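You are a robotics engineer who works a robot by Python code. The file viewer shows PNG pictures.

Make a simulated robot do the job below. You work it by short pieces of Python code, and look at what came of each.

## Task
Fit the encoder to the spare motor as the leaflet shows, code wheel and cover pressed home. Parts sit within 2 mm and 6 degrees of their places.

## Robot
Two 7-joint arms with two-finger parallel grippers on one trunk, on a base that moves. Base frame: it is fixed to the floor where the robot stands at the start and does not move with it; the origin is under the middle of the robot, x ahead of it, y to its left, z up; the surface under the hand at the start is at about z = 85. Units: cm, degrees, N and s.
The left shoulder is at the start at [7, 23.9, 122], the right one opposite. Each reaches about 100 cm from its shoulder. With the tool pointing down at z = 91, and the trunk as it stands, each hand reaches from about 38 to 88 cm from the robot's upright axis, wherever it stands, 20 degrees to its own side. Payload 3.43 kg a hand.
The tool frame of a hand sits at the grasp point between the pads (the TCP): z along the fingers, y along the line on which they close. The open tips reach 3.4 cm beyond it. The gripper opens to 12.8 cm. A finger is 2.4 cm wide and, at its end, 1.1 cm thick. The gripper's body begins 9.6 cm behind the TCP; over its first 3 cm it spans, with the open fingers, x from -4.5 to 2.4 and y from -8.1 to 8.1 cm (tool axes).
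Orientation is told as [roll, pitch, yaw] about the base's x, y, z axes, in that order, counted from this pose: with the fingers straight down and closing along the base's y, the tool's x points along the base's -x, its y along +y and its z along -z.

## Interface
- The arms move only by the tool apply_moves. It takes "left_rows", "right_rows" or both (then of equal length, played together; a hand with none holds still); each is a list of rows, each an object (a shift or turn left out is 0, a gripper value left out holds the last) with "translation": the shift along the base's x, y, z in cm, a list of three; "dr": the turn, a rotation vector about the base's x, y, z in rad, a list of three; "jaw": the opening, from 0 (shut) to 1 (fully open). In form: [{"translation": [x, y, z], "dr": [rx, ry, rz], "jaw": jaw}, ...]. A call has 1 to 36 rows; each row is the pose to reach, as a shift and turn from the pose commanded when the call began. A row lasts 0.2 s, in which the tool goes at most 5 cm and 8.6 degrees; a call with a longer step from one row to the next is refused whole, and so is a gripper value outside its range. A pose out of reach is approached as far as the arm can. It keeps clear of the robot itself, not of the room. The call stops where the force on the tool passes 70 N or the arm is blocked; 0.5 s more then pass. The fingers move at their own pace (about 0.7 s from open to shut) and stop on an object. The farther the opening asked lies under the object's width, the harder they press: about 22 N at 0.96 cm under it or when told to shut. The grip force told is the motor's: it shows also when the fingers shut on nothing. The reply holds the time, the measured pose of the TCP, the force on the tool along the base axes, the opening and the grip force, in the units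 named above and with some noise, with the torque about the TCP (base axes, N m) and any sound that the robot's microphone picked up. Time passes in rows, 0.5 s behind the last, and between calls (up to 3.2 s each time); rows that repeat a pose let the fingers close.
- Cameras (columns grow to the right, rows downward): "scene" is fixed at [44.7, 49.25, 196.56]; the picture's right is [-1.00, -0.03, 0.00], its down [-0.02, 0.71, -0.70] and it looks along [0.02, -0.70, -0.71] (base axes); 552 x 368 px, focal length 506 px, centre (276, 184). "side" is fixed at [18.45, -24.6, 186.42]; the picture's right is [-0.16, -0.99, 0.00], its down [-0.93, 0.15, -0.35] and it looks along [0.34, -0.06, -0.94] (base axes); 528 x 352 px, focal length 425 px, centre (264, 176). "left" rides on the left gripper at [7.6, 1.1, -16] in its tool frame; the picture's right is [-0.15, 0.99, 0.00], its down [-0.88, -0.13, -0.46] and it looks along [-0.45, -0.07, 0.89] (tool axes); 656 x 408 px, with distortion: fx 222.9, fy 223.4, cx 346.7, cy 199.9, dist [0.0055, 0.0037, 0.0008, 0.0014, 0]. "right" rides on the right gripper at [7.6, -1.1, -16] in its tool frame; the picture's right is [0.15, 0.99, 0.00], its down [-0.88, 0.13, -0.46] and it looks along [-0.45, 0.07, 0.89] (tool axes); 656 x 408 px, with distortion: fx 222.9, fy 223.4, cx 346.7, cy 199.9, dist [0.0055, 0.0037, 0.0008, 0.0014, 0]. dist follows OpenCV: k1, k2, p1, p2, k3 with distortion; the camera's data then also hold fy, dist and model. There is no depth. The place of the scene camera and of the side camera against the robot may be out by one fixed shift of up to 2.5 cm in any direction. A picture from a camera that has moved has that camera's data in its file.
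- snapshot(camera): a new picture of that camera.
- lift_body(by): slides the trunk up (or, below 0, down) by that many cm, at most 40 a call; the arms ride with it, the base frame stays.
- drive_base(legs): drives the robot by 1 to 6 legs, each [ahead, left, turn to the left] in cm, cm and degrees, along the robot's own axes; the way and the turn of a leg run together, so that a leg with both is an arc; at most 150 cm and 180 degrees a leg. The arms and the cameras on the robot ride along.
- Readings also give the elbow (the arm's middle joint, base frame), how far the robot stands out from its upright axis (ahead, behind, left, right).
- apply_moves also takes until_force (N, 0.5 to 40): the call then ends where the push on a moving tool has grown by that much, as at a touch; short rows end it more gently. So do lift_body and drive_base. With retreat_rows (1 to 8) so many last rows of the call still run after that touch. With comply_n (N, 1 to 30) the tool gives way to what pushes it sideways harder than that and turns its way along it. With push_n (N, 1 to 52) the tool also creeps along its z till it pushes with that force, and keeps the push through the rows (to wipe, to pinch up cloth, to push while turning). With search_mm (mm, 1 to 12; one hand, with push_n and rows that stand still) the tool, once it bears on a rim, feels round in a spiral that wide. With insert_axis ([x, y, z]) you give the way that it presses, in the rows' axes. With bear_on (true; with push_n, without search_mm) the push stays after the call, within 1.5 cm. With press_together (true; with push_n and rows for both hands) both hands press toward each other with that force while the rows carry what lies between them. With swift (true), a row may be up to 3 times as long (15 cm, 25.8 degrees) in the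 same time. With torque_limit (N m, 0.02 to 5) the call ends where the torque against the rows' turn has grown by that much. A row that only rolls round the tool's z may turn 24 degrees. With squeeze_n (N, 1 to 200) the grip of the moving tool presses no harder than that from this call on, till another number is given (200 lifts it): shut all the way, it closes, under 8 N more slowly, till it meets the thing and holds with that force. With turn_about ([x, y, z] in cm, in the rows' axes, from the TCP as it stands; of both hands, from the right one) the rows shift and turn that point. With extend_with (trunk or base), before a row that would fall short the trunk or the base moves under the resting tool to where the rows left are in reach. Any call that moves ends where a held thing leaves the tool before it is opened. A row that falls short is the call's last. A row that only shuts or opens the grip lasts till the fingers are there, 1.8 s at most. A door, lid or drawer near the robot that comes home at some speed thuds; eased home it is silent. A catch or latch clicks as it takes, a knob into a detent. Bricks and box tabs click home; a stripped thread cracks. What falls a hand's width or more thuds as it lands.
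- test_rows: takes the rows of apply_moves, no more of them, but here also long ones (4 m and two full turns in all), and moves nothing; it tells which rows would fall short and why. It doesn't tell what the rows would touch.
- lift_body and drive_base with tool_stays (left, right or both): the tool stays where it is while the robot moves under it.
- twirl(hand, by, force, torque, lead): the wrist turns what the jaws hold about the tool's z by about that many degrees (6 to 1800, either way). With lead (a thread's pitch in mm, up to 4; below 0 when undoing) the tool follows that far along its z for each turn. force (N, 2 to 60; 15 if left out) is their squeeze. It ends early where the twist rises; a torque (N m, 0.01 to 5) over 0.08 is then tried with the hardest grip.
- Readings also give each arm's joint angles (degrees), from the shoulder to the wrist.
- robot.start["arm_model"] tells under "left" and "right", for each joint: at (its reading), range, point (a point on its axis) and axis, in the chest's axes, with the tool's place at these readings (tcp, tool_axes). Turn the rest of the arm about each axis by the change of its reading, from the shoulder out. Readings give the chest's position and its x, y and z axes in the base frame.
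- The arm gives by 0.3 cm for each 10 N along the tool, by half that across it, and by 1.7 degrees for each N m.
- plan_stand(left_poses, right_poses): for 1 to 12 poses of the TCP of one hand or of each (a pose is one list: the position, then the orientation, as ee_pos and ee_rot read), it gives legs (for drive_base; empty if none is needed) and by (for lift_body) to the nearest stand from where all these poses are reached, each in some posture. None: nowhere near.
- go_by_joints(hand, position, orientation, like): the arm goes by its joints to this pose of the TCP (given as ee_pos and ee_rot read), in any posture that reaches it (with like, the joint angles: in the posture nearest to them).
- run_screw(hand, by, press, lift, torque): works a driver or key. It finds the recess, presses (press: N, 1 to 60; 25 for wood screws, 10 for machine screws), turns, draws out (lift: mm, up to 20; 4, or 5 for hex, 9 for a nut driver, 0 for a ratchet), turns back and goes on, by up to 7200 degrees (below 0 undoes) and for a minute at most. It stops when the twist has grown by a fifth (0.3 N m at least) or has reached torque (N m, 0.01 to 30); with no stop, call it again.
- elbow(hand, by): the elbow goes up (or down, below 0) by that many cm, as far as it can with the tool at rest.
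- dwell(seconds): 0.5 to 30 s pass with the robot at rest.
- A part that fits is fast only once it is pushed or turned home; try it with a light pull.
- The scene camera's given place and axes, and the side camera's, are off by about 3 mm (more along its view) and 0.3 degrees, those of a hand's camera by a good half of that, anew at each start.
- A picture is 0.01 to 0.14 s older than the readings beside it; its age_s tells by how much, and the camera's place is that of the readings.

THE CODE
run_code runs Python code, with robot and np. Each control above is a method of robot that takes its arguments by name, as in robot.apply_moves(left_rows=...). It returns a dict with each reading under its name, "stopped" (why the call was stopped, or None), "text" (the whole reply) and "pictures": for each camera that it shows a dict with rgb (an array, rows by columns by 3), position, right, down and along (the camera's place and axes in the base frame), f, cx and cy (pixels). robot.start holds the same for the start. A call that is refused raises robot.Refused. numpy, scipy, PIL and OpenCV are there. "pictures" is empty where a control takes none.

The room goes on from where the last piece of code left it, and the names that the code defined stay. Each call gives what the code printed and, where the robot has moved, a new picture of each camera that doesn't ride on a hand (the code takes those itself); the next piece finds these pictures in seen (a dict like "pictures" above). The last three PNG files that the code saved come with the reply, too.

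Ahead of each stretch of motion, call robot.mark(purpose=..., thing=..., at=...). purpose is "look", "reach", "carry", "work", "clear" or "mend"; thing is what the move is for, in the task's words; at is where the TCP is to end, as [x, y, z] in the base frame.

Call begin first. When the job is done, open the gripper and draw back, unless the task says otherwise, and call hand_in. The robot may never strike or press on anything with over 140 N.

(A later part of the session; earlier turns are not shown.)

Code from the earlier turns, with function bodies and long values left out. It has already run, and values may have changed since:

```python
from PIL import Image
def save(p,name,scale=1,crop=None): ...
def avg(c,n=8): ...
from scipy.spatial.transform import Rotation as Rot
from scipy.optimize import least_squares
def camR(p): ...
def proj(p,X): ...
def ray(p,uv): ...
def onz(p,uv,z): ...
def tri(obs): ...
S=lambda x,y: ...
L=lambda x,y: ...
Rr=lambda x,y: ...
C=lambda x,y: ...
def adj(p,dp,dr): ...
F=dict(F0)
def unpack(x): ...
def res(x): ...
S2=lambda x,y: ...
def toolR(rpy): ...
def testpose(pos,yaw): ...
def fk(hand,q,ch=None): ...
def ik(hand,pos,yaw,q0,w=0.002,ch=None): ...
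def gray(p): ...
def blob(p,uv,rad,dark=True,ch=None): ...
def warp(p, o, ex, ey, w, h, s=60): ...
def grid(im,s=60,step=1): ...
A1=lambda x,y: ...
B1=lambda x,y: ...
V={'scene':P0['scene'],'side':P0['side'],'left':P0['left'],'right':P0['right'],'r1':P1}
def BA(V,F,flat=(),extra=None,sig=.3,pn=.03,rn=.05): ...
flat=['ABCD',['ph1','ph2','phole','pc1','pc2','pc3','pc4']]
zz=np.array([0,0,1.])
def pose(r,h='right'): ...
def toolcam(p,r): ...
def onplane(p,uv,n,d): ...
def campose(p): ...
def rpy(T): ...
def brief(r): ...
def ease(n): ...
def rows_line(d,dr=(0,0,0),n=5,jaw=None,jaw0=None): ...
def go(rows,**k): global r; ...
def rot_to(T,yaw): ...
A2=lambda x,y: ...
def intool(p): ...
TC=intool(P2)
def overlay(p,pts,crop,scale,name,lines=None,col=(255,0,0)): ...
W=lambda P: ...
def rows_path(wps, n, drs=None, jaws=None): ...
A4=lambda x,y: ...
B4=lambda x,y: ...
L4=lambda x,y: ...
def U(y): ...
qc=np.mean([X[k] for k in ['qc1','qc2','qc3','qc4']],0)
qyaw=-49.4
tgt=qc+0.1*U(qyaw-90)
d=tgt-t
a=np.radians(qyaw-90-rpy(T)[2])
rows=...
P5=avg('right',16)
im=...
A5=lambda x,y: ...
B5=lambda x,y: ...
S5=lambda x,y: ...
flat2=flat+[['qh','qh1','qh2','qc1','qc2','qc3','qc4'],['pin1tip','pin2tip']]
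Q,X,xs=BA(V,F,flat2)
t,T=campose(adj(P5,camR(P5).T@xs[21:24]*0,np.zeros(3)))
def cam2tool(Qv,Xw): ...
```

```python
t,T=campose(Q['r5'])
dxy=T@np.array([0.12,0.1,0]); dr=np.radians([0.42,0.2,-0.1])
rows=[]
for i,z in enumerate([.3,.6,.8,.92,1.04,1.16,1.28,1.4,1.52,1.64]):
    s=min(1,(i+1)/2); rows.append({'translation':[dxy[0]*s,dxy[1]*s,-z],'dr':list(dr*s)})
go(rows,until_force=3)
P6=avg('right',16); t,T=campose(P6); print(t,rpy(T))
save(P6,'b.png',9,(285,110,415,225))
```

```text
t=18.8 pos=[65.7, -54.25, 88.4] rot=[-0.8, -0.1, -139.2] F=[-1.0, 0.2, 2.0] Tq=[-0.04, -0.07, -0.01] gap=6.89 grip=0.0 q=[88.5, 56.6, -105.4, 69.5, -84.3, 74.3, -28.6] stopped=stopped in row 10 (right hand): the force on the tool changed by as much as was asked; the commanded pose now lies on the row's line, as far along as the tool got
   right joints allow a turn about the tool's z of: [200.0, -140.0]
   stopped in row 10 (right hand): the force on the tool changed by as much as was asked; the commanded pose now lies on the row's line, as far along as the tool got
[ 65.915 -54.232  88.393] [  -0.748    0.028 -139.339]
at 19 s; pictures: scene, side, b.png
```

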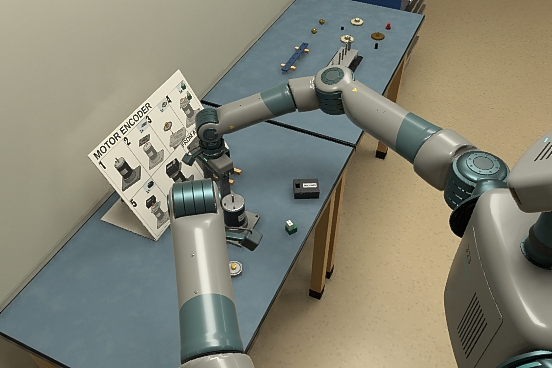

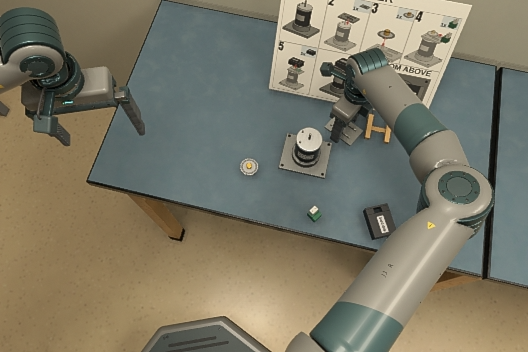

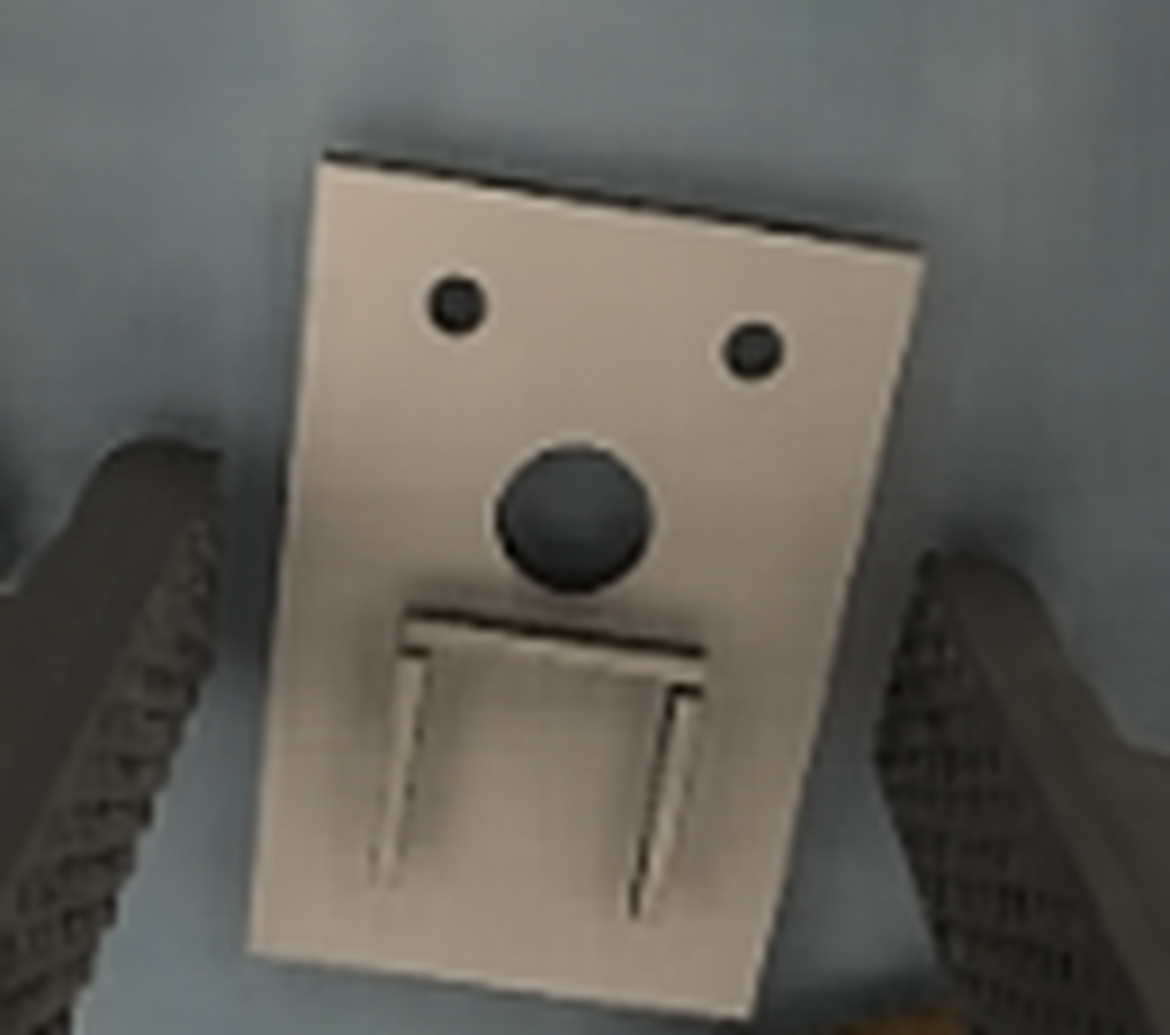

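```python
t,T=campose(P6)
dr=rot_to(T,-139.3)*0.9; d=np.array([0,0,-0.02])
rows=[{'translation':list(d*s),'dr':list(dr*s),'jaw':g/12.8} for s,g in [(.6,6.5),(1,6.0),(1,5.5),(1,5.05),(1,5.05)]]
go(rows)
P7=avg('right',16); t,T=campose(P7); print(t,rpy(T))
go(rows_line([0,0,1.5],n=3))
P8=avg('right',16); t,T=campose(P8); print(t,rpy(T))
def holes(p,guess): return np.array([blob(p,g,rad) for g,rad in zip(guess,(4.5,4.5,10.5))])
g=[B5(457,305),B5(752,351),B5(574,520)]
print(holes(P7,g)); print(holes(P8,g))
save(P7,'a.png',9,(285,110,415,235)); save(P8,'b.png',9,(285,110,415,235))
```

```text
t=20.8 pos=[65.75, -54.31, 88.51] rot=[-0.1, -0.2, -139.3] F=[-0.4, 0.5, 0.6] Tq=[0.07, 0.01, 0.0] gap=5.56 grip=10.5 q=[88.6, 56.9, -105.5, 70.4, -85.0, 74.1, -27.8] stopped=None
   right joints allow a turn about the tool's z of: [200.0, -140.0]
[ 65.872 -54.28   88.372] [  -0.16    -0.111 -139.244]
t=22.0 pos=[65.85, -54.29, 89.88] rot=[0.0, -0.2, -139.3] F=[-0.7, -0.3, -0.5] Tq=[0.02, -0.01, -0.02] gap=5.56 grip=10.3 q=[89.9, 57.3, -105.2, 71.1, -85.2, 75.5, -27.5] stopped=None
   right joints allow a turn about the tool's z of: [200.0, -140.0]
[ 65.905 -54.196  89.847] [  -0.098   -0.215 -139.207]
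[[335.936 144.213]
 [368.898 149.244]
 [348.864 169.852]]
[[335.949 144.065]
 [368.867 149.097]
 [348.887 168.608]]
at 22 s; pictures: scene, side, a.png, b.png
```

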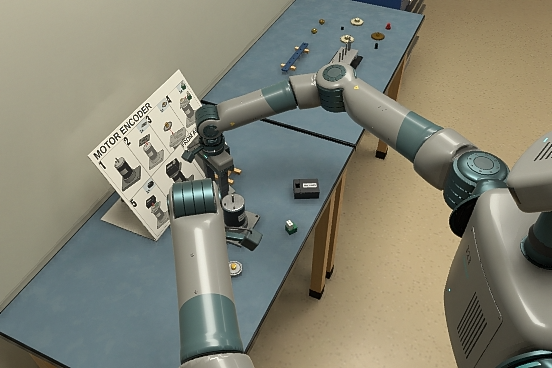

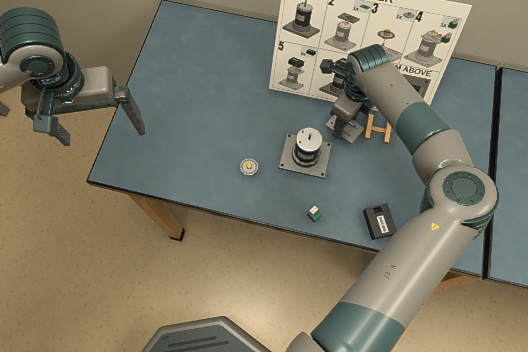

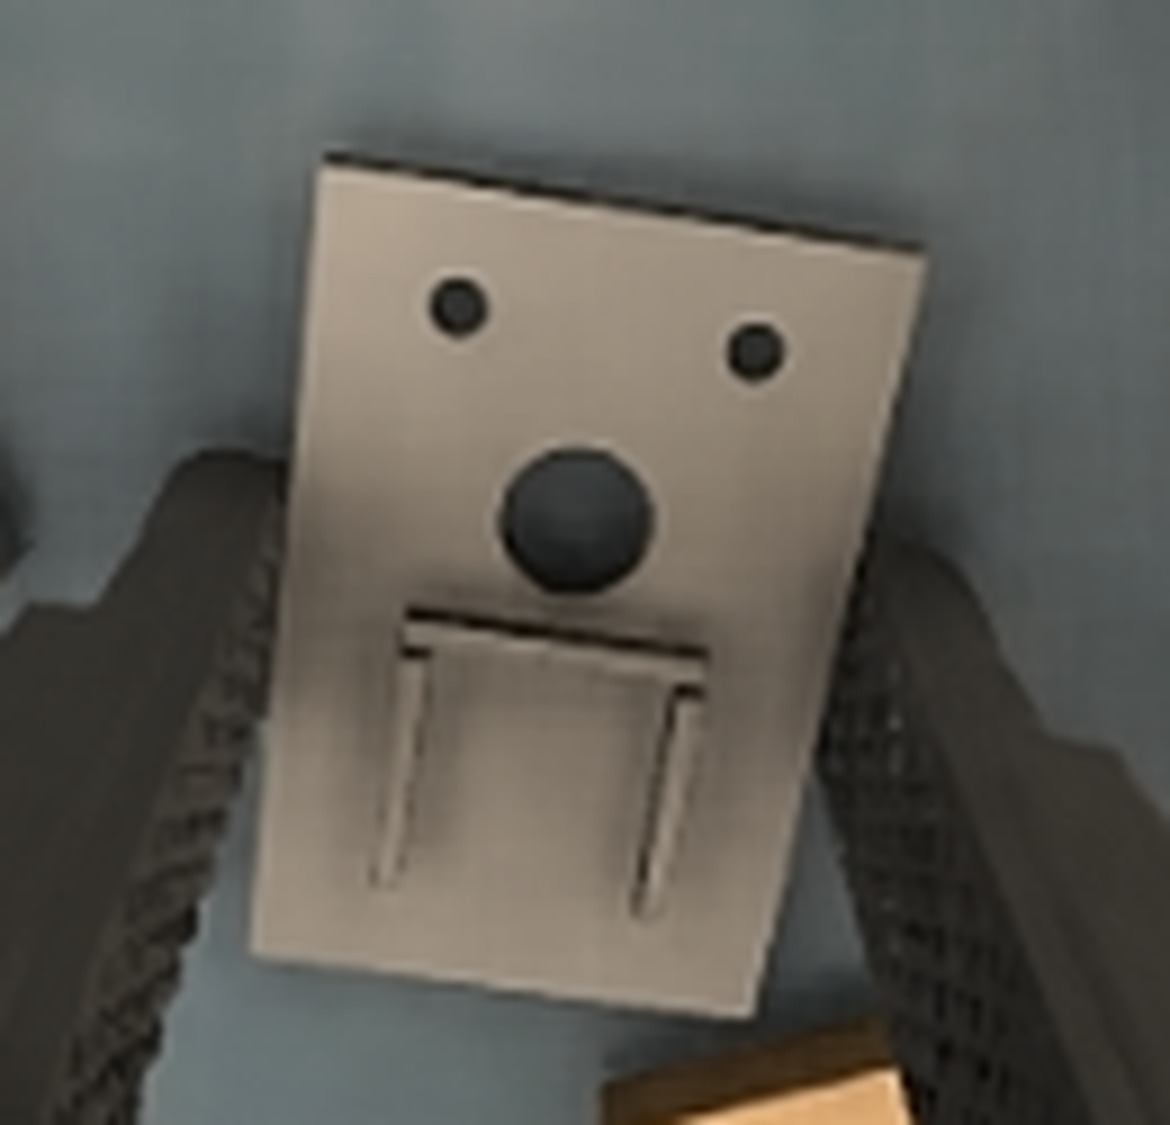

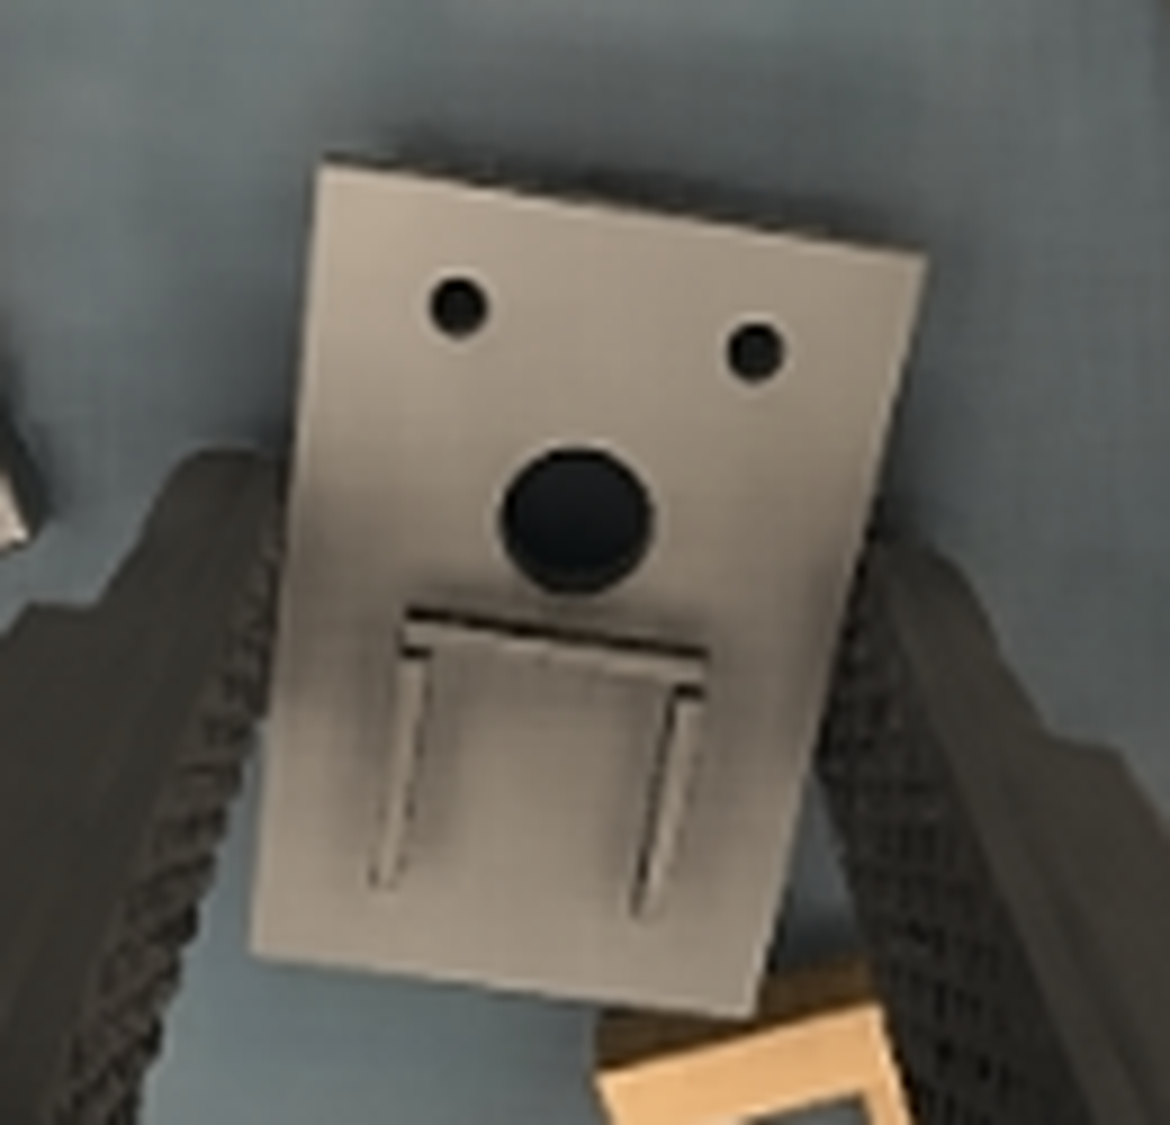

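```python
r=robot.dwell(seconds=3); print(brief(r))
P9=avg('right',24); t,T=campose(P9); print(t,rpy(T))
print(holes(P9,g)-holes(P8,g))
d_=np.abs(P9['rgb']-P8['rgb']).mean(2); Image.fromarray(np.clip(d_[110:235,285:415]*10,0,255).astype(np.uint8)).resize((130*6,125*6)).save('a.png')
```

```text
t=25.0 pos=[65.82, -54.3, 89.87] rot=[0.0, -0.2, -139.3] F=[-0.1, 1.0, -0.9] Tq=[0.0, 0.04, 0.04] gap=5.56 grip=9.9 q=[89.9, 57.3, -105.2, 71.1, -85.2, 75.5, -27.5] stopped=None
[ 65.881 -54.206  89.848] [  -0.102   -0.224 -139.215]
[[-0.005  0.003]
 [-0.006 -0.001]
 [-0.006  0.013]]
at 25 s; pictures: scene, side, a.png
```

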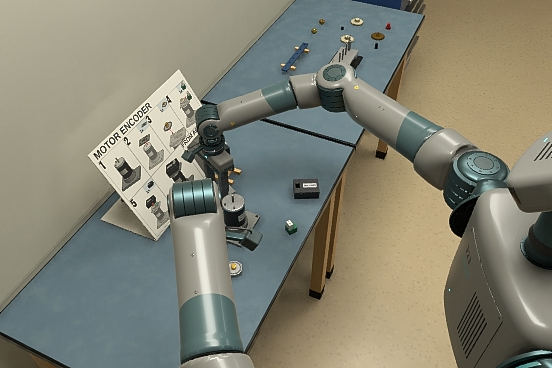

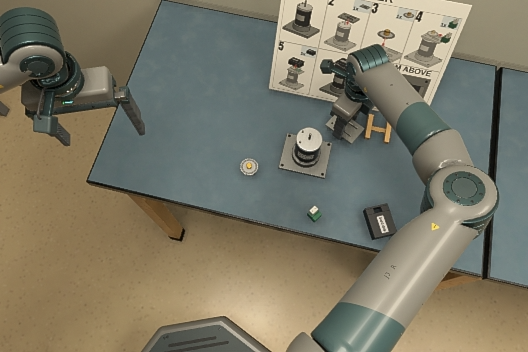

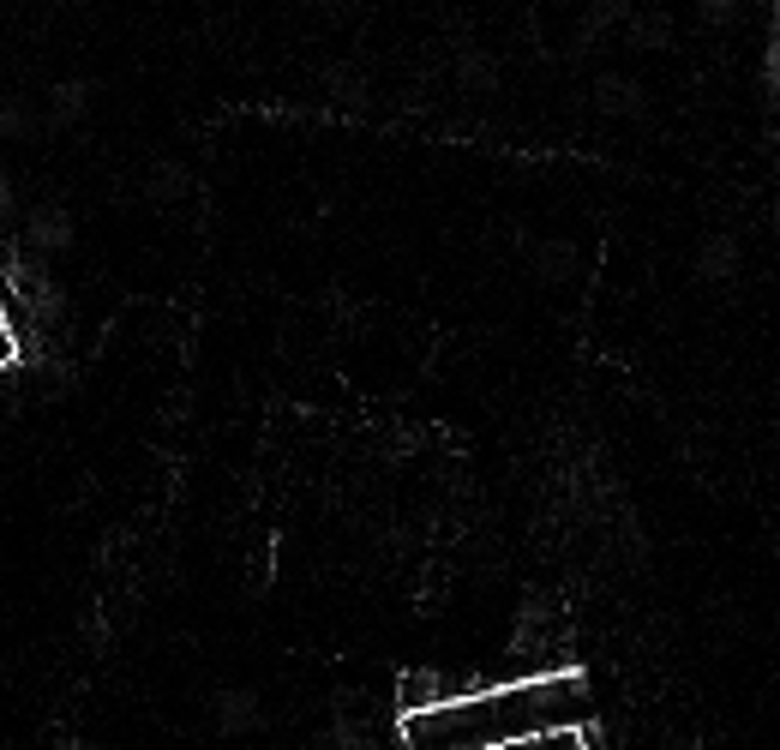

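```python
MO=np.array([59.865,-42.842,95.515]); MY=-23.1
uu=U(MY); vv=U(MY-90)
t,T=campose(P9)
goal=MO+(1.25+2.0)*vv; goal[2]=102.2
d=goal-t; dr=rot_to(T,MY-90)
rows=rows_path([[0,0,3.0],[d[0]*.15,d[1]*.15,9.0],[d[0]*.55,d[1]*.55,d[2]],d],15,drs=[dr*0,dr*.4,dr*.8,dr]); rows.append(dict(rows[-1]))
print(robot.test_rows(right_rows=rows)['text'])
robot.mark(purpose='carry',thing='encoder base plate',at=list(MO+1.25*vv+[0,0,3.1]))
go(rows)
P10=avg('right',24); t,T=campose(P10); print(t,rpy(T),goal)
print(holes(P10,g)-holes(P9,g))
save(P10,'a.png',2); save(P10,'b.png',8,(280,70,430,235))
```

```text
max step 1.67 3.45
every row is in reach
t=28.5 pos=[58.59, -45.91, 102.27] rot=[0.0, 0.1, -113.4] F=[-0.1, -0.7, -0.6] Tq=[0.01, 0.01, -0.05] gap=5.56 grip=10.7 q=[101.4, 64.6, -101.1, 98.0, -85.4, 88.3, -33.8] stopped=None
   right joints allow a turn about the tool's z of: [200.0, -130.0]
[ 58.674 -45.798 102.157] [   0.086    0.19  -113.275] [ 58.59  -45.831 102.2  ]
[[-0.169  0.451]
 [ 0.079  0.247]
 [-0.557  8.135]]
at 28 s; pictures: scene, side, a.png, b.png
```

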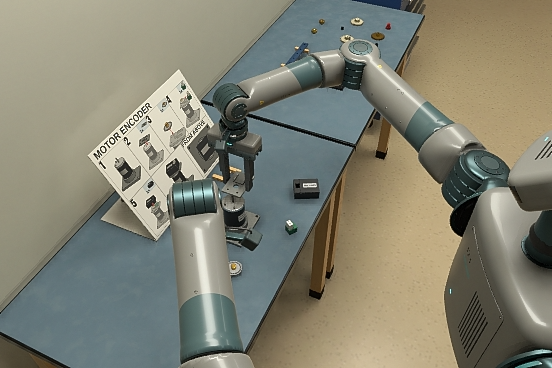

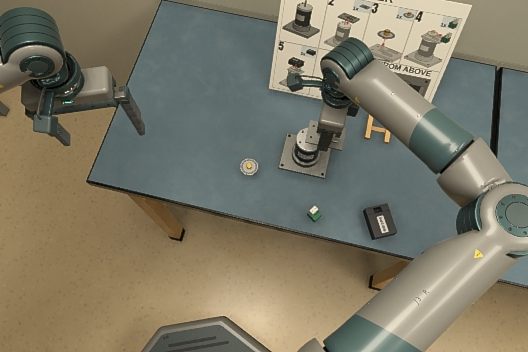

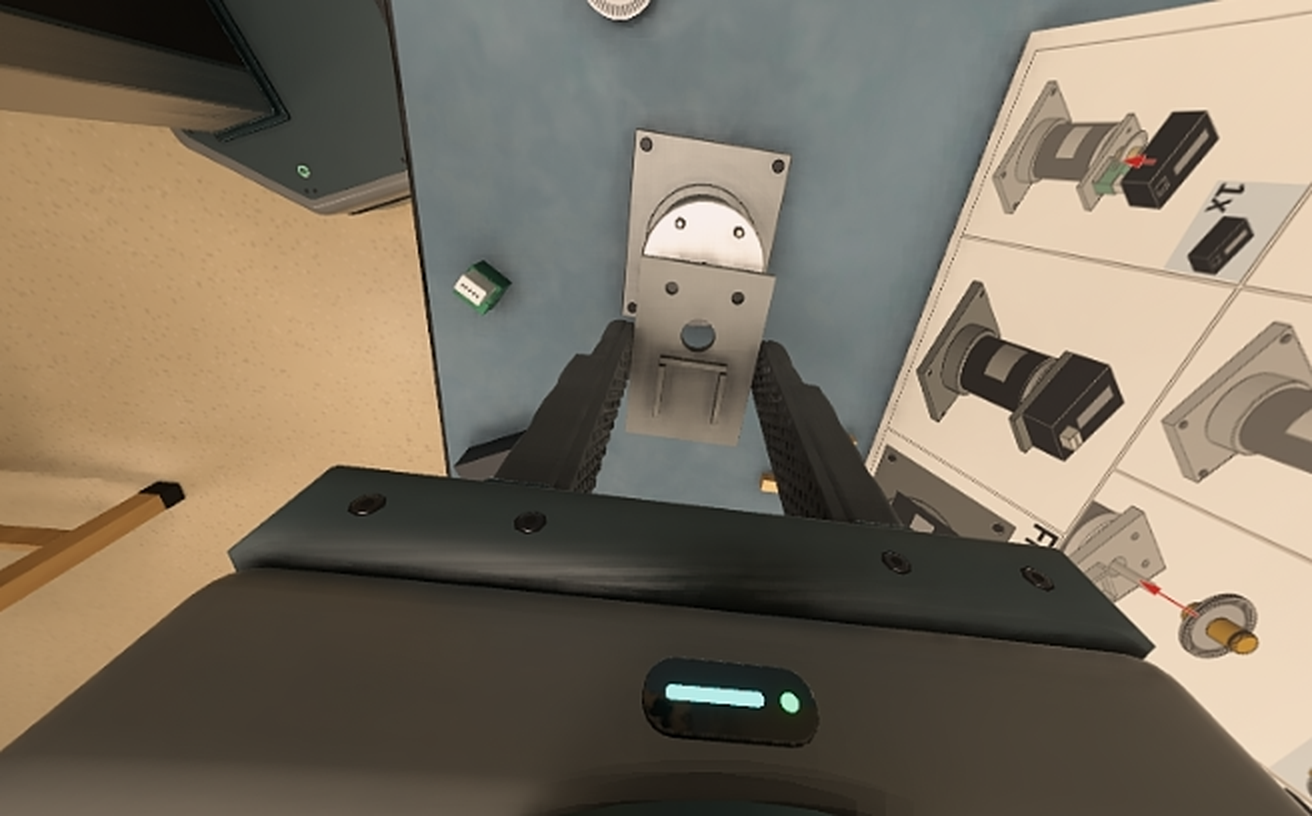

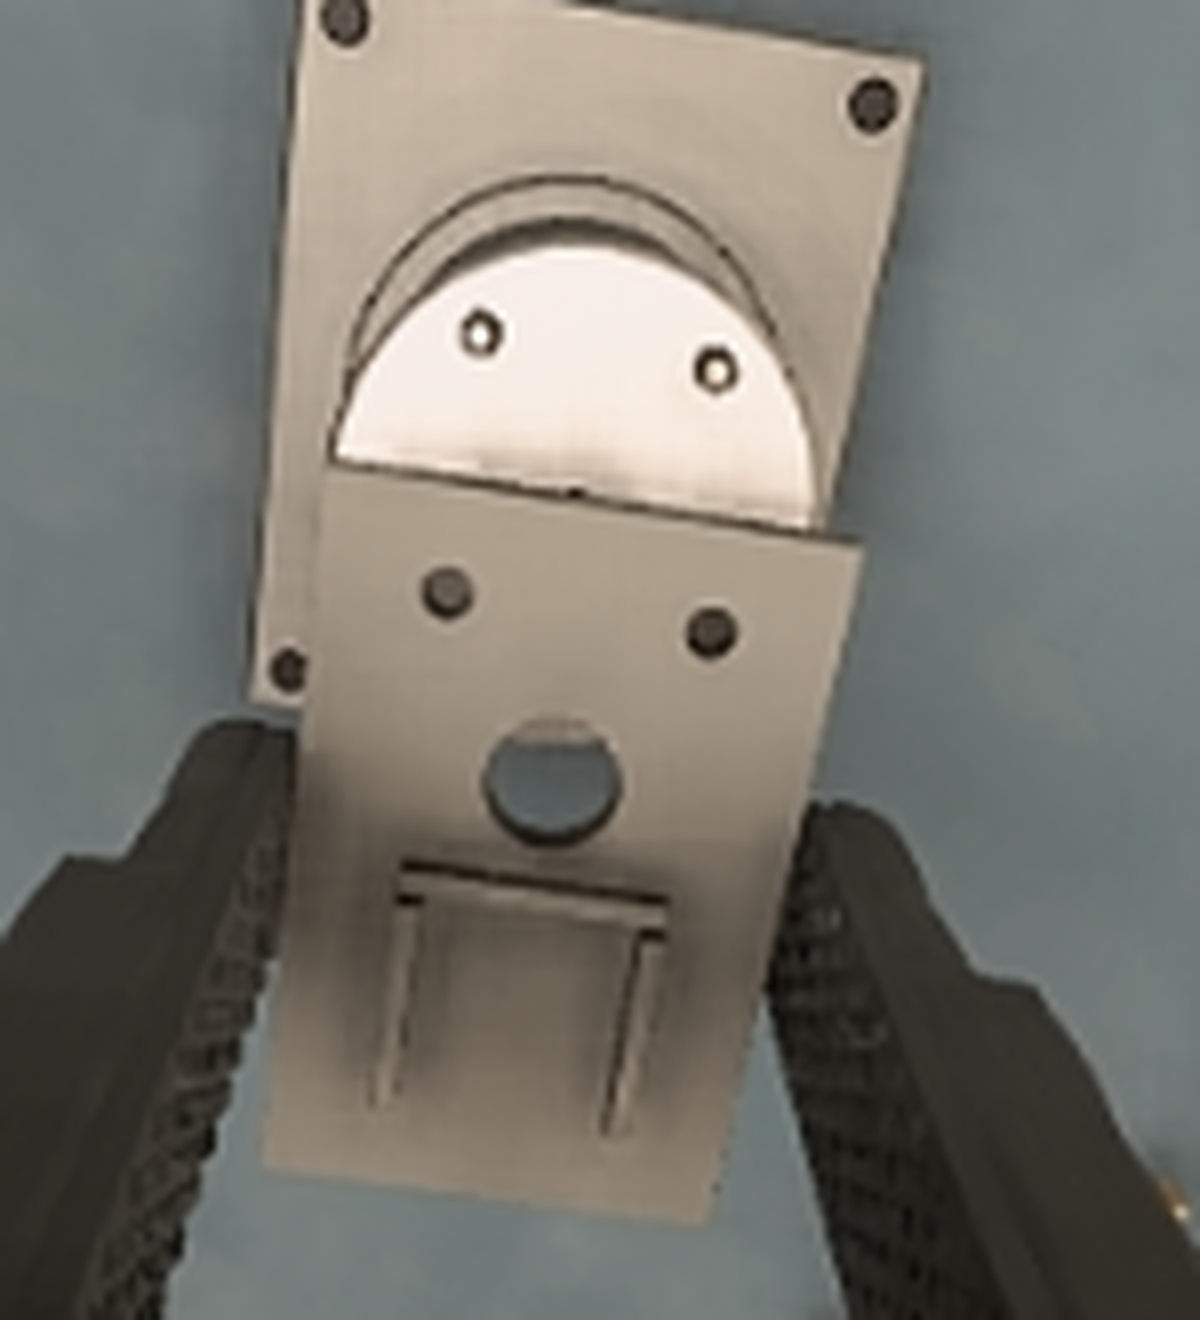

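```python
A10=lambda x,y:np.array([280+x/8,70+y/8])
V['r10']=P10
F['D']['r10']=blob(P10,A10(345,20),4.5);F['A']['r10']=blob(P10,A10(872,105),4.5)
F['pin1tip']['r10']=A10(481,334.5);F['pin2tip']['r10']=A10(716,371.5)
import io,contextlib
def quiet(f,*a,**k):
    b=io.StringIO()
    with contextlib.redirect_stdout(b): o=f(*a,**k)
    return o,b.getvalue()
(Q,X,xs),txt=quiet(BA,V,F,flat2); print('\n'.join(l for l in txt.split('\n') if l.startswith(('cost','A ','D ','pin','shaft'))))
# plate model in its own frame (x toward the pin end, y as tool y, z down)
def frame2(keys):
    P=np.array([X[k] for k in keys]); o=P[0]; ex=(P[3]+P[6]-P[4]-P[5]); ex[2]=0; ex/=np.linalg.norm(ex); ez=-zz; ey=np.cross(ez,ex)
    return (P-o)@np.array([ex,ey,ez]).T
PM1=frame2(['qh','qh1','qh2','qc1','qc2','qc3','qc4']); PM2=frame2(['phole','ph1','ph2','pc1','pc2','pc3','pc4']); print(PM1,PM2)
PM=np.array([[0,0,0],[1.895,-1.395,0],[1.895,1.395,0],[2.95,-2.785,0],[-5.41,-2.785,0],[-5.41,2.785,0],[2.95,2.785,0]])
def fitpose(p,M,uv,x0,w=None,prior=None):
    def f(x):
        r_=(proj(p,M@Rot.from_rotvec(x[3:]).as_matrix().T+x[:3])-uv)
        if w is not None: r_=r_*np.array(w)[:,None]
        r_=r_.ravel()/.2
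        return r_ if prior is None else np.r_[r_,(x-x0)/prior]
    s=least_squares(f,x0); return s.x,s.fun[:2*len(M)].reshape(-1,2)*.2
h=holes(P9,g)
uv=np.array([B5(576,521),h[0],h[1],B5(321,166),B5(250,952),B5(752,1018),B5(928,260)])
x,rs=fitpose(TC,PM,uv,np.array([1.2,0,2.7,0,0,0]),prior=np.array([9,9,9,.005,.005,1])); print(x[:3],np.degrees(x[3:]),rs.round(2).tolist())
uv=np.array([A10(553,782),A10(447,592),A10(711,633),A10(331,463),A10(263,1165),A10(708,1226),A10(862,546)])
xp,rs=fitpose(TC,PM,uv,np.array([1.2,0,2.7,0,0,0]),prior=np.array([9,9,9,.005,.005,1])); print(xp[:3],np.degrees(xp[3:]),rs.round(2).tolist())
for k in ['pin1tip','pin2tip','shaftbase']: print(k,cam2tool(Q['r10'],X[k]))
print('holes',PM[:3]@Rot.from_rotvec(x[3:]).as_matrix().T+x[:3])
im=Image.fromarray(P10['rgb'].astype(np.uint8)).crop((520,240,656,350)).rotate(120,Image.BICUBIC,expand=True); im.resize((im.width*7,im.height*7),Image.LANCZOS).save('a.png')
im=Image.fromarray(P10['rgb'].astype(np.uint8)).crop((485,25,650,145)).rotate(90,expand=True); im.resize((im.width*8,im.height*8),Image.LANCZOS).save('b.png')
```

```text
cost 30.72357544217617 shift [ 1.151 -0.864 -0.401] handcam [-0.019  0.05   0.122] [-0.034 -0.021  0.067] +- [0.043 0.087 0.156] [0.07  0.067 0.09 ]
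A [ 65.836 -39.732  86.134] [0.05 0.05 0.19] {'side': (0.0, 0.2), 'left': (-0.1, 0.2), 'r1': (-0.1, -0.1), 'r5': (-0.1, -0.1), 'r10': (0.1, 0.1)}
D [ 58.107 -36.416  86.137] [0.05 0.05 0.19] {'side': (-0.0, -0.1), 'left': (0.2, 0.1), 'right': (0.2, -0.2), 'r4': (-0.2, 0.0), 'r5': (-0.1, 0.0), 'r10': (0.0, 0.1)}
shaftbase [ 59.911 -42.827  95.529] [0.04 0.04 0.18] {'side': (-0.1, -0.1), 'scene': (0.0, 0.0), 'r1': (0.4, 0.1), 'r4': (-0.5, -0.2), 'r5': (0.1, -0.0)}
shafttip [ 59.906 -42.837  98.067] [0.05 0.04 0.18] {'side': (0.0, 0.3), 'left': (0.1, -0.5), 'scene': (-0.1, -0.3), 'r4': (-0.1, 0.2), 'r5': (-0.0, 0.0)}
pin2tip [ 61.928 -41.61   96.028] [0.04 0.04 0.18] {'r1': (-0.3, -0.2), 'left': (0.1, 0.5), 'r4': (0.2, -0.0), 'r5': (-0.0, -0.0), 'r10': (-0.1, 0.1)}
pin1tip [ 59.374 -40.509  96.008] [0.05 0.05 0.18] {'r4': (0.2, 0.2), 'left': (-0.2, 0.1), 'r10': (-0.2, 0.1)}
[[ 0.     0.     0.   ]
 [ 1.871 -1.398 -0.003]
 [ 1.893  1.397 -0.003]
 [ 2.921 -2.792 -0.007]
 [-5.385 -2.774  0.   ]
 [-5.403  2.771 -0.   ]
 [ 2.962  2.789 -0.006]] [[ 0.     0.     0.   ]
 [ 1.896 -1.365 -0.002]
 [ 1.895  1.413 -0.   ]
 [ 2.989 -2.779  0.002]
 [-5.396 -2.78  -0.   ]
 [-5.383  2.811 -0.003]
 [ 2.991  2.81  -0.003]]
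[1.224 0.027 2.704] [-0.179  0.268  0.073] [[0.12, -0.05], [0.14, -0.02], [0.04, -0.15], [0.05, 0.11], [-0.11, 0.16], [-0.08, 0.01], [-0.18, -0.04]]
[1.228 0.033 2.763] [-0.246 -0.181  0.144] [[0.06, -0.16], [0.36, -0.22], [0.05, -0.41], [-0.42, 0.41], [-0.18, 0.14], [-0.04, -0.21], [0.15, 0.4]]
pin1tip [ 5.305 -1.432  6.084]
pin2tip [5.306 1.349 6.069]
shaftbase [ 3.389 -0.021  6.562]
holes [[ 1.224  0.027  2.704]
 [ 3.12  -1.366  2.7  ]
 [ 3.117  1.424  2.691]]
at 28 s; pictures: a.png, b.png
```

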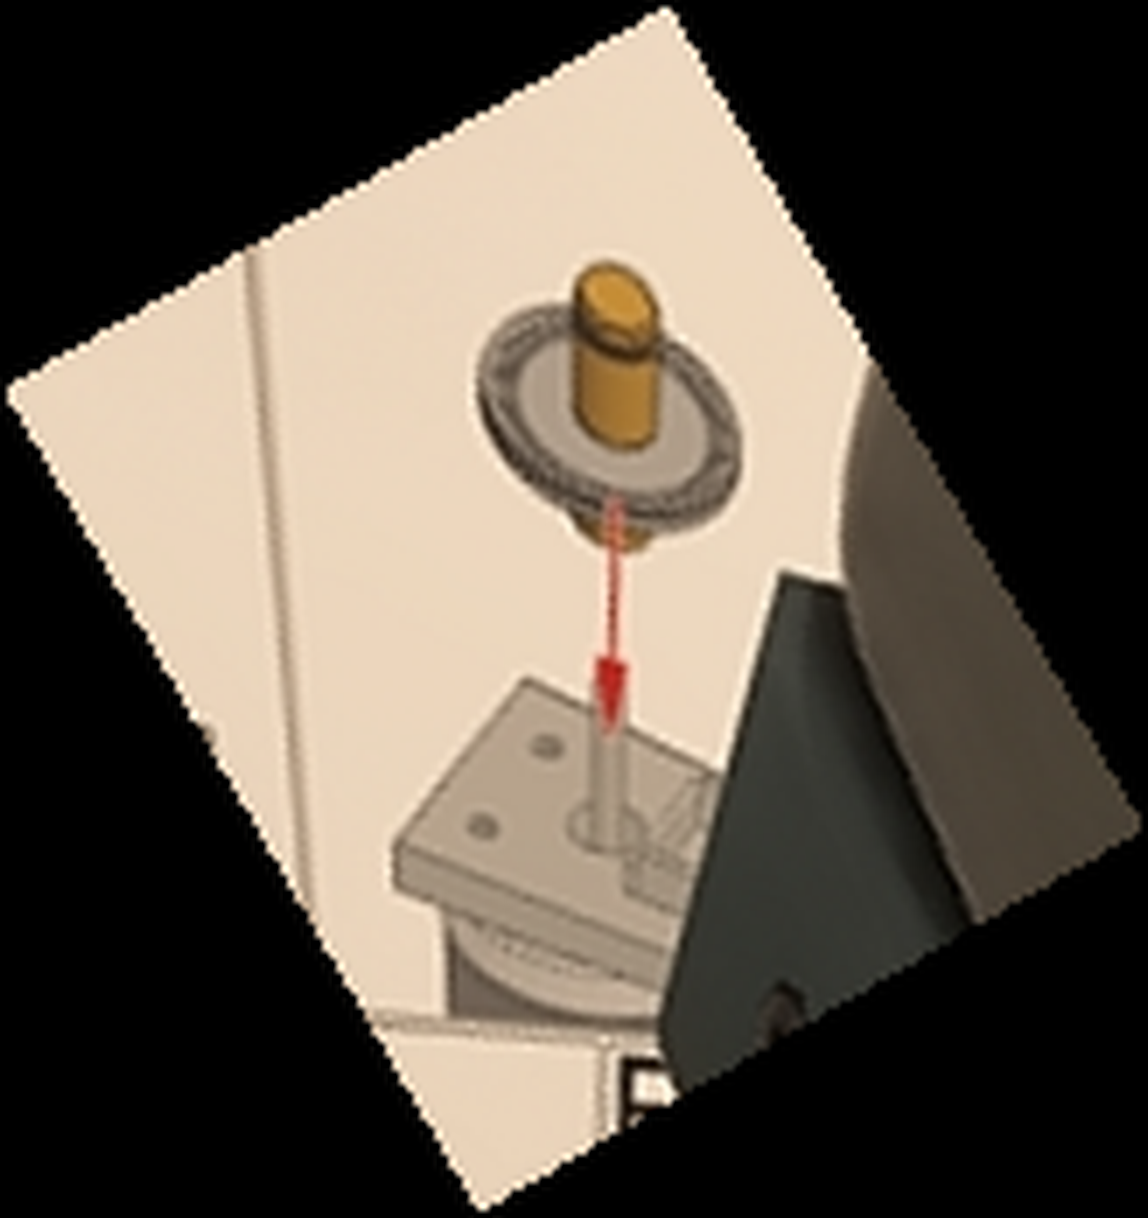

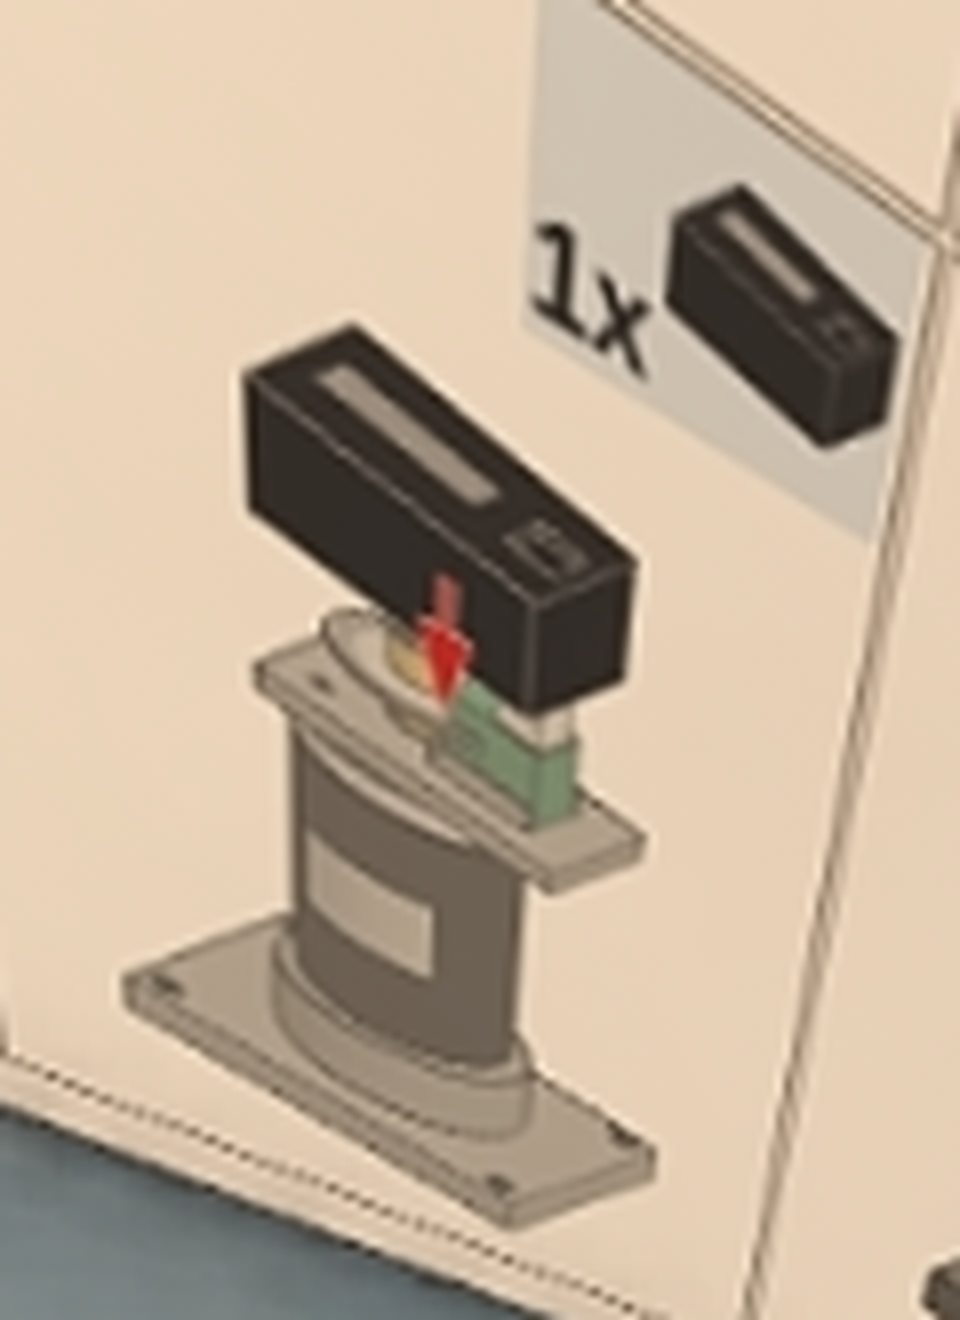

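```python
t,T=campose(Q['r10'])
hole_t=PM[:3]@Rot.from_rotvec(x[3:]).as_matrix().T+x[:3]
pin_mid=(X['pin1tip']+X['pin2tip'])/2
dr=rot_to(T,MY-90)*np.array([.7,.7,1]); Tn=Rot.from_rotvec(dr).as_matrix()@T
goal=pin_mid-Tn@(hole_t[1]+hole_t[2])/2+np.array([0,0,0.5+0.25])
d=goal-t; print(d,np.degrees(dr))
rows=[{'translation':[d[0]*a,d[1]*a,d[2]*b],'dr':list(dr*min(1,a*1.5))} for a,b in [(.3,0.02),(.7,.05),(.95,.12),(1,.25),(1,.5),(1,.75),(1,.92),(1,1),(1,1)]]
go(rows)
P11=avg('right',24); t,T=campose(P11); print(t,rpy(T),goal)
save(P11,'b.png',10,(290,75,410,200))
```

```text
[ 0.826  2.036 -2.623] [-0.042  0.091  0.249]
t=30.4 pos=[59.35, -43.88, 99.71] rot=[0.0, 0.1, -113.4] F=[0.5, 0.3, -0.4] Tq=[-0.02, 0.0, 0.0] gap=5.56 grip=10.5 q=[98.4, 62.5, -101.3, 98.2, -86.8, 85.5, -31.5] stopped=None
   right joints allow a turn about the tool's z of: [200.0, -140.0]
[ 59.498 -43.906  99.619] [  -0.058    0.15  -113.162] [ 59.399 -43.917  99.462]
at 30 s; pictures: scene, side, b.png
```

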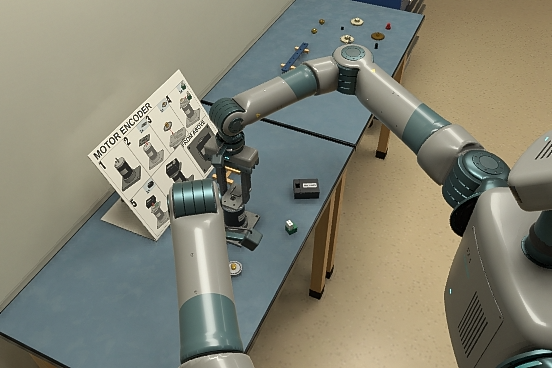

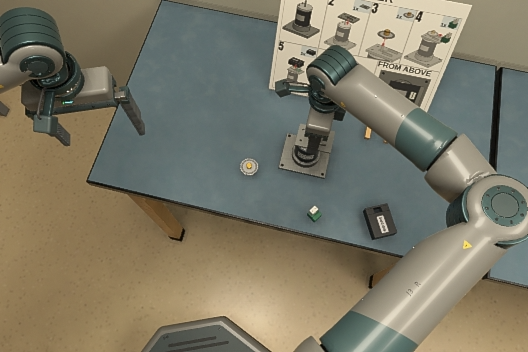

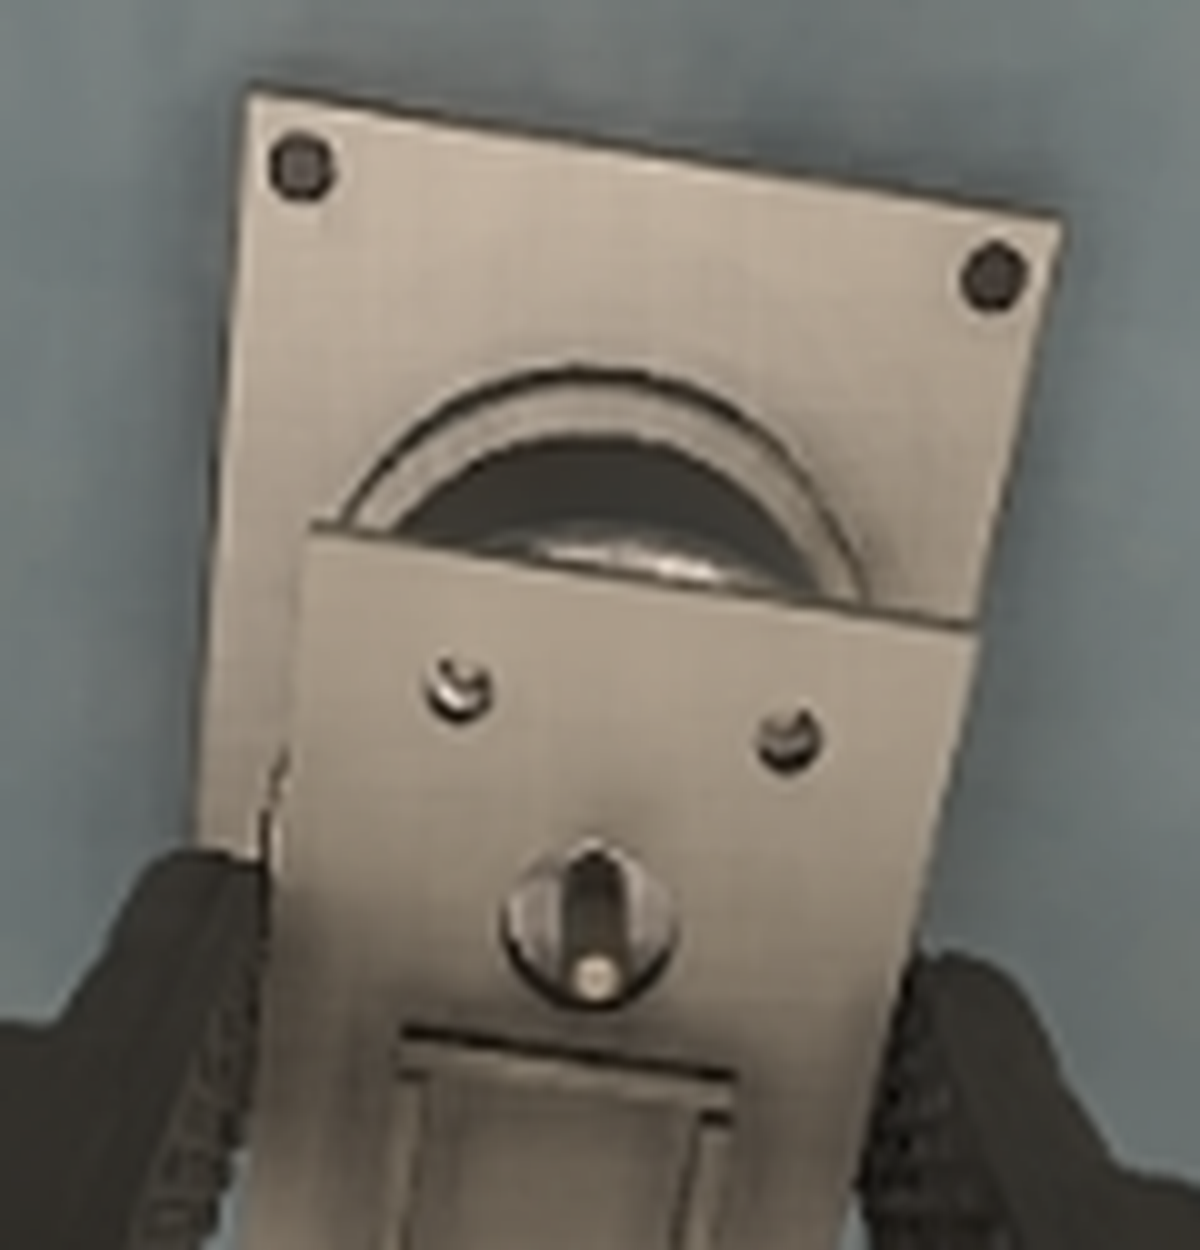

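```python
def hcorr(p): # hand camera with the calibrated mount
    Rc=camR(p); return adj(p,Rc.T@xs[21:24],Rc.T@xs[24:27])
def refine(p,obs,sp=.06,sr=.07,sig=.15,show=True):
    p=hcorr(p); t,T=campose(p); Pw=np.array([X[k] if isinstance(k,str) else k for k,_ in obs]); uv=np.array([u for _,u in obs])
    def mk(x):
        Rm=Rot.from_rotvec(x[3:]).as_matrix(); return adj(p,x[:3]+Rm@(p['position']-t)-(p['position']-t),x[3:])
    s=least_squares(lambda x:np.r_[((proj(mk(x),Pw)-uv)/sig).ravel(),x[:3]/sp,x[3:]/np.radians(sr)],np.zeros(6))
    if show: print('refine',s.x[:3],np.degrees(s.x[3:]),(s.fun[:-6]*sig).round(2))
    return mk(s.x)
A11=lambda x,y:np.array([290+x/10,75+y/10])
obs=[('D',blob(P11,A11(300,166),4.7)),('A',blob(P11,A11(994,277),4.7)),('shafttip',blob(P11,A11(594,975),2.6,dark=False))]
print(obs)
Q11=refine(P11,obs)
for k,hh in zip(['shafttip','pin1tip','pin2tip'],hole_t): print(k,cam2tool(Q11,X[k]),cam2tool(Q11,X[k])-hh)
print(rpy(campose(Q11)[1]))
th=np.linspace(0,2*np.pi,30); circ=lambda c,rad:np.array(c)+rad*np.c_[np.cos(th),np.sin(th),0*th]
t,T=campose(Q11)
overlay(Q11,[X['pin1tip'],X['pin2tip'],X['shafttip']],(325,132,380,182),24,'a.png',[circ(T@hole_t[1]+t,.27),circ(T@hole_t[2]+t,.27),circ(T@hole_t[0]+t,.73),circ(X['pin1tip'],.13),circ(X['pin2tip'],.13)]);
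```

```text
[('D', array([320.155,  91.847])), ('A', array([389.406, 102.822])), ('shafttip', array([349.598, 172.764]))]
refine [-0.072  0.038 -0.043] [-0.049 -0.019 -0.038] [ 0.02 -0.03  0.06  0.15 -0.1  -0.1 ]
shafttip [1.248 0.043 1.43 ] [ 0.024  0.016 -1.274]
pin1tip [ 3.173 -1.366  3.492] [0.053 0.    0.792]
pin2tip [3.17  1.416 3.472] [ 0.053 -0.009  0.781]
[  -0.004    0.08  -113.268]
at 30 s; pictures: a.png
```

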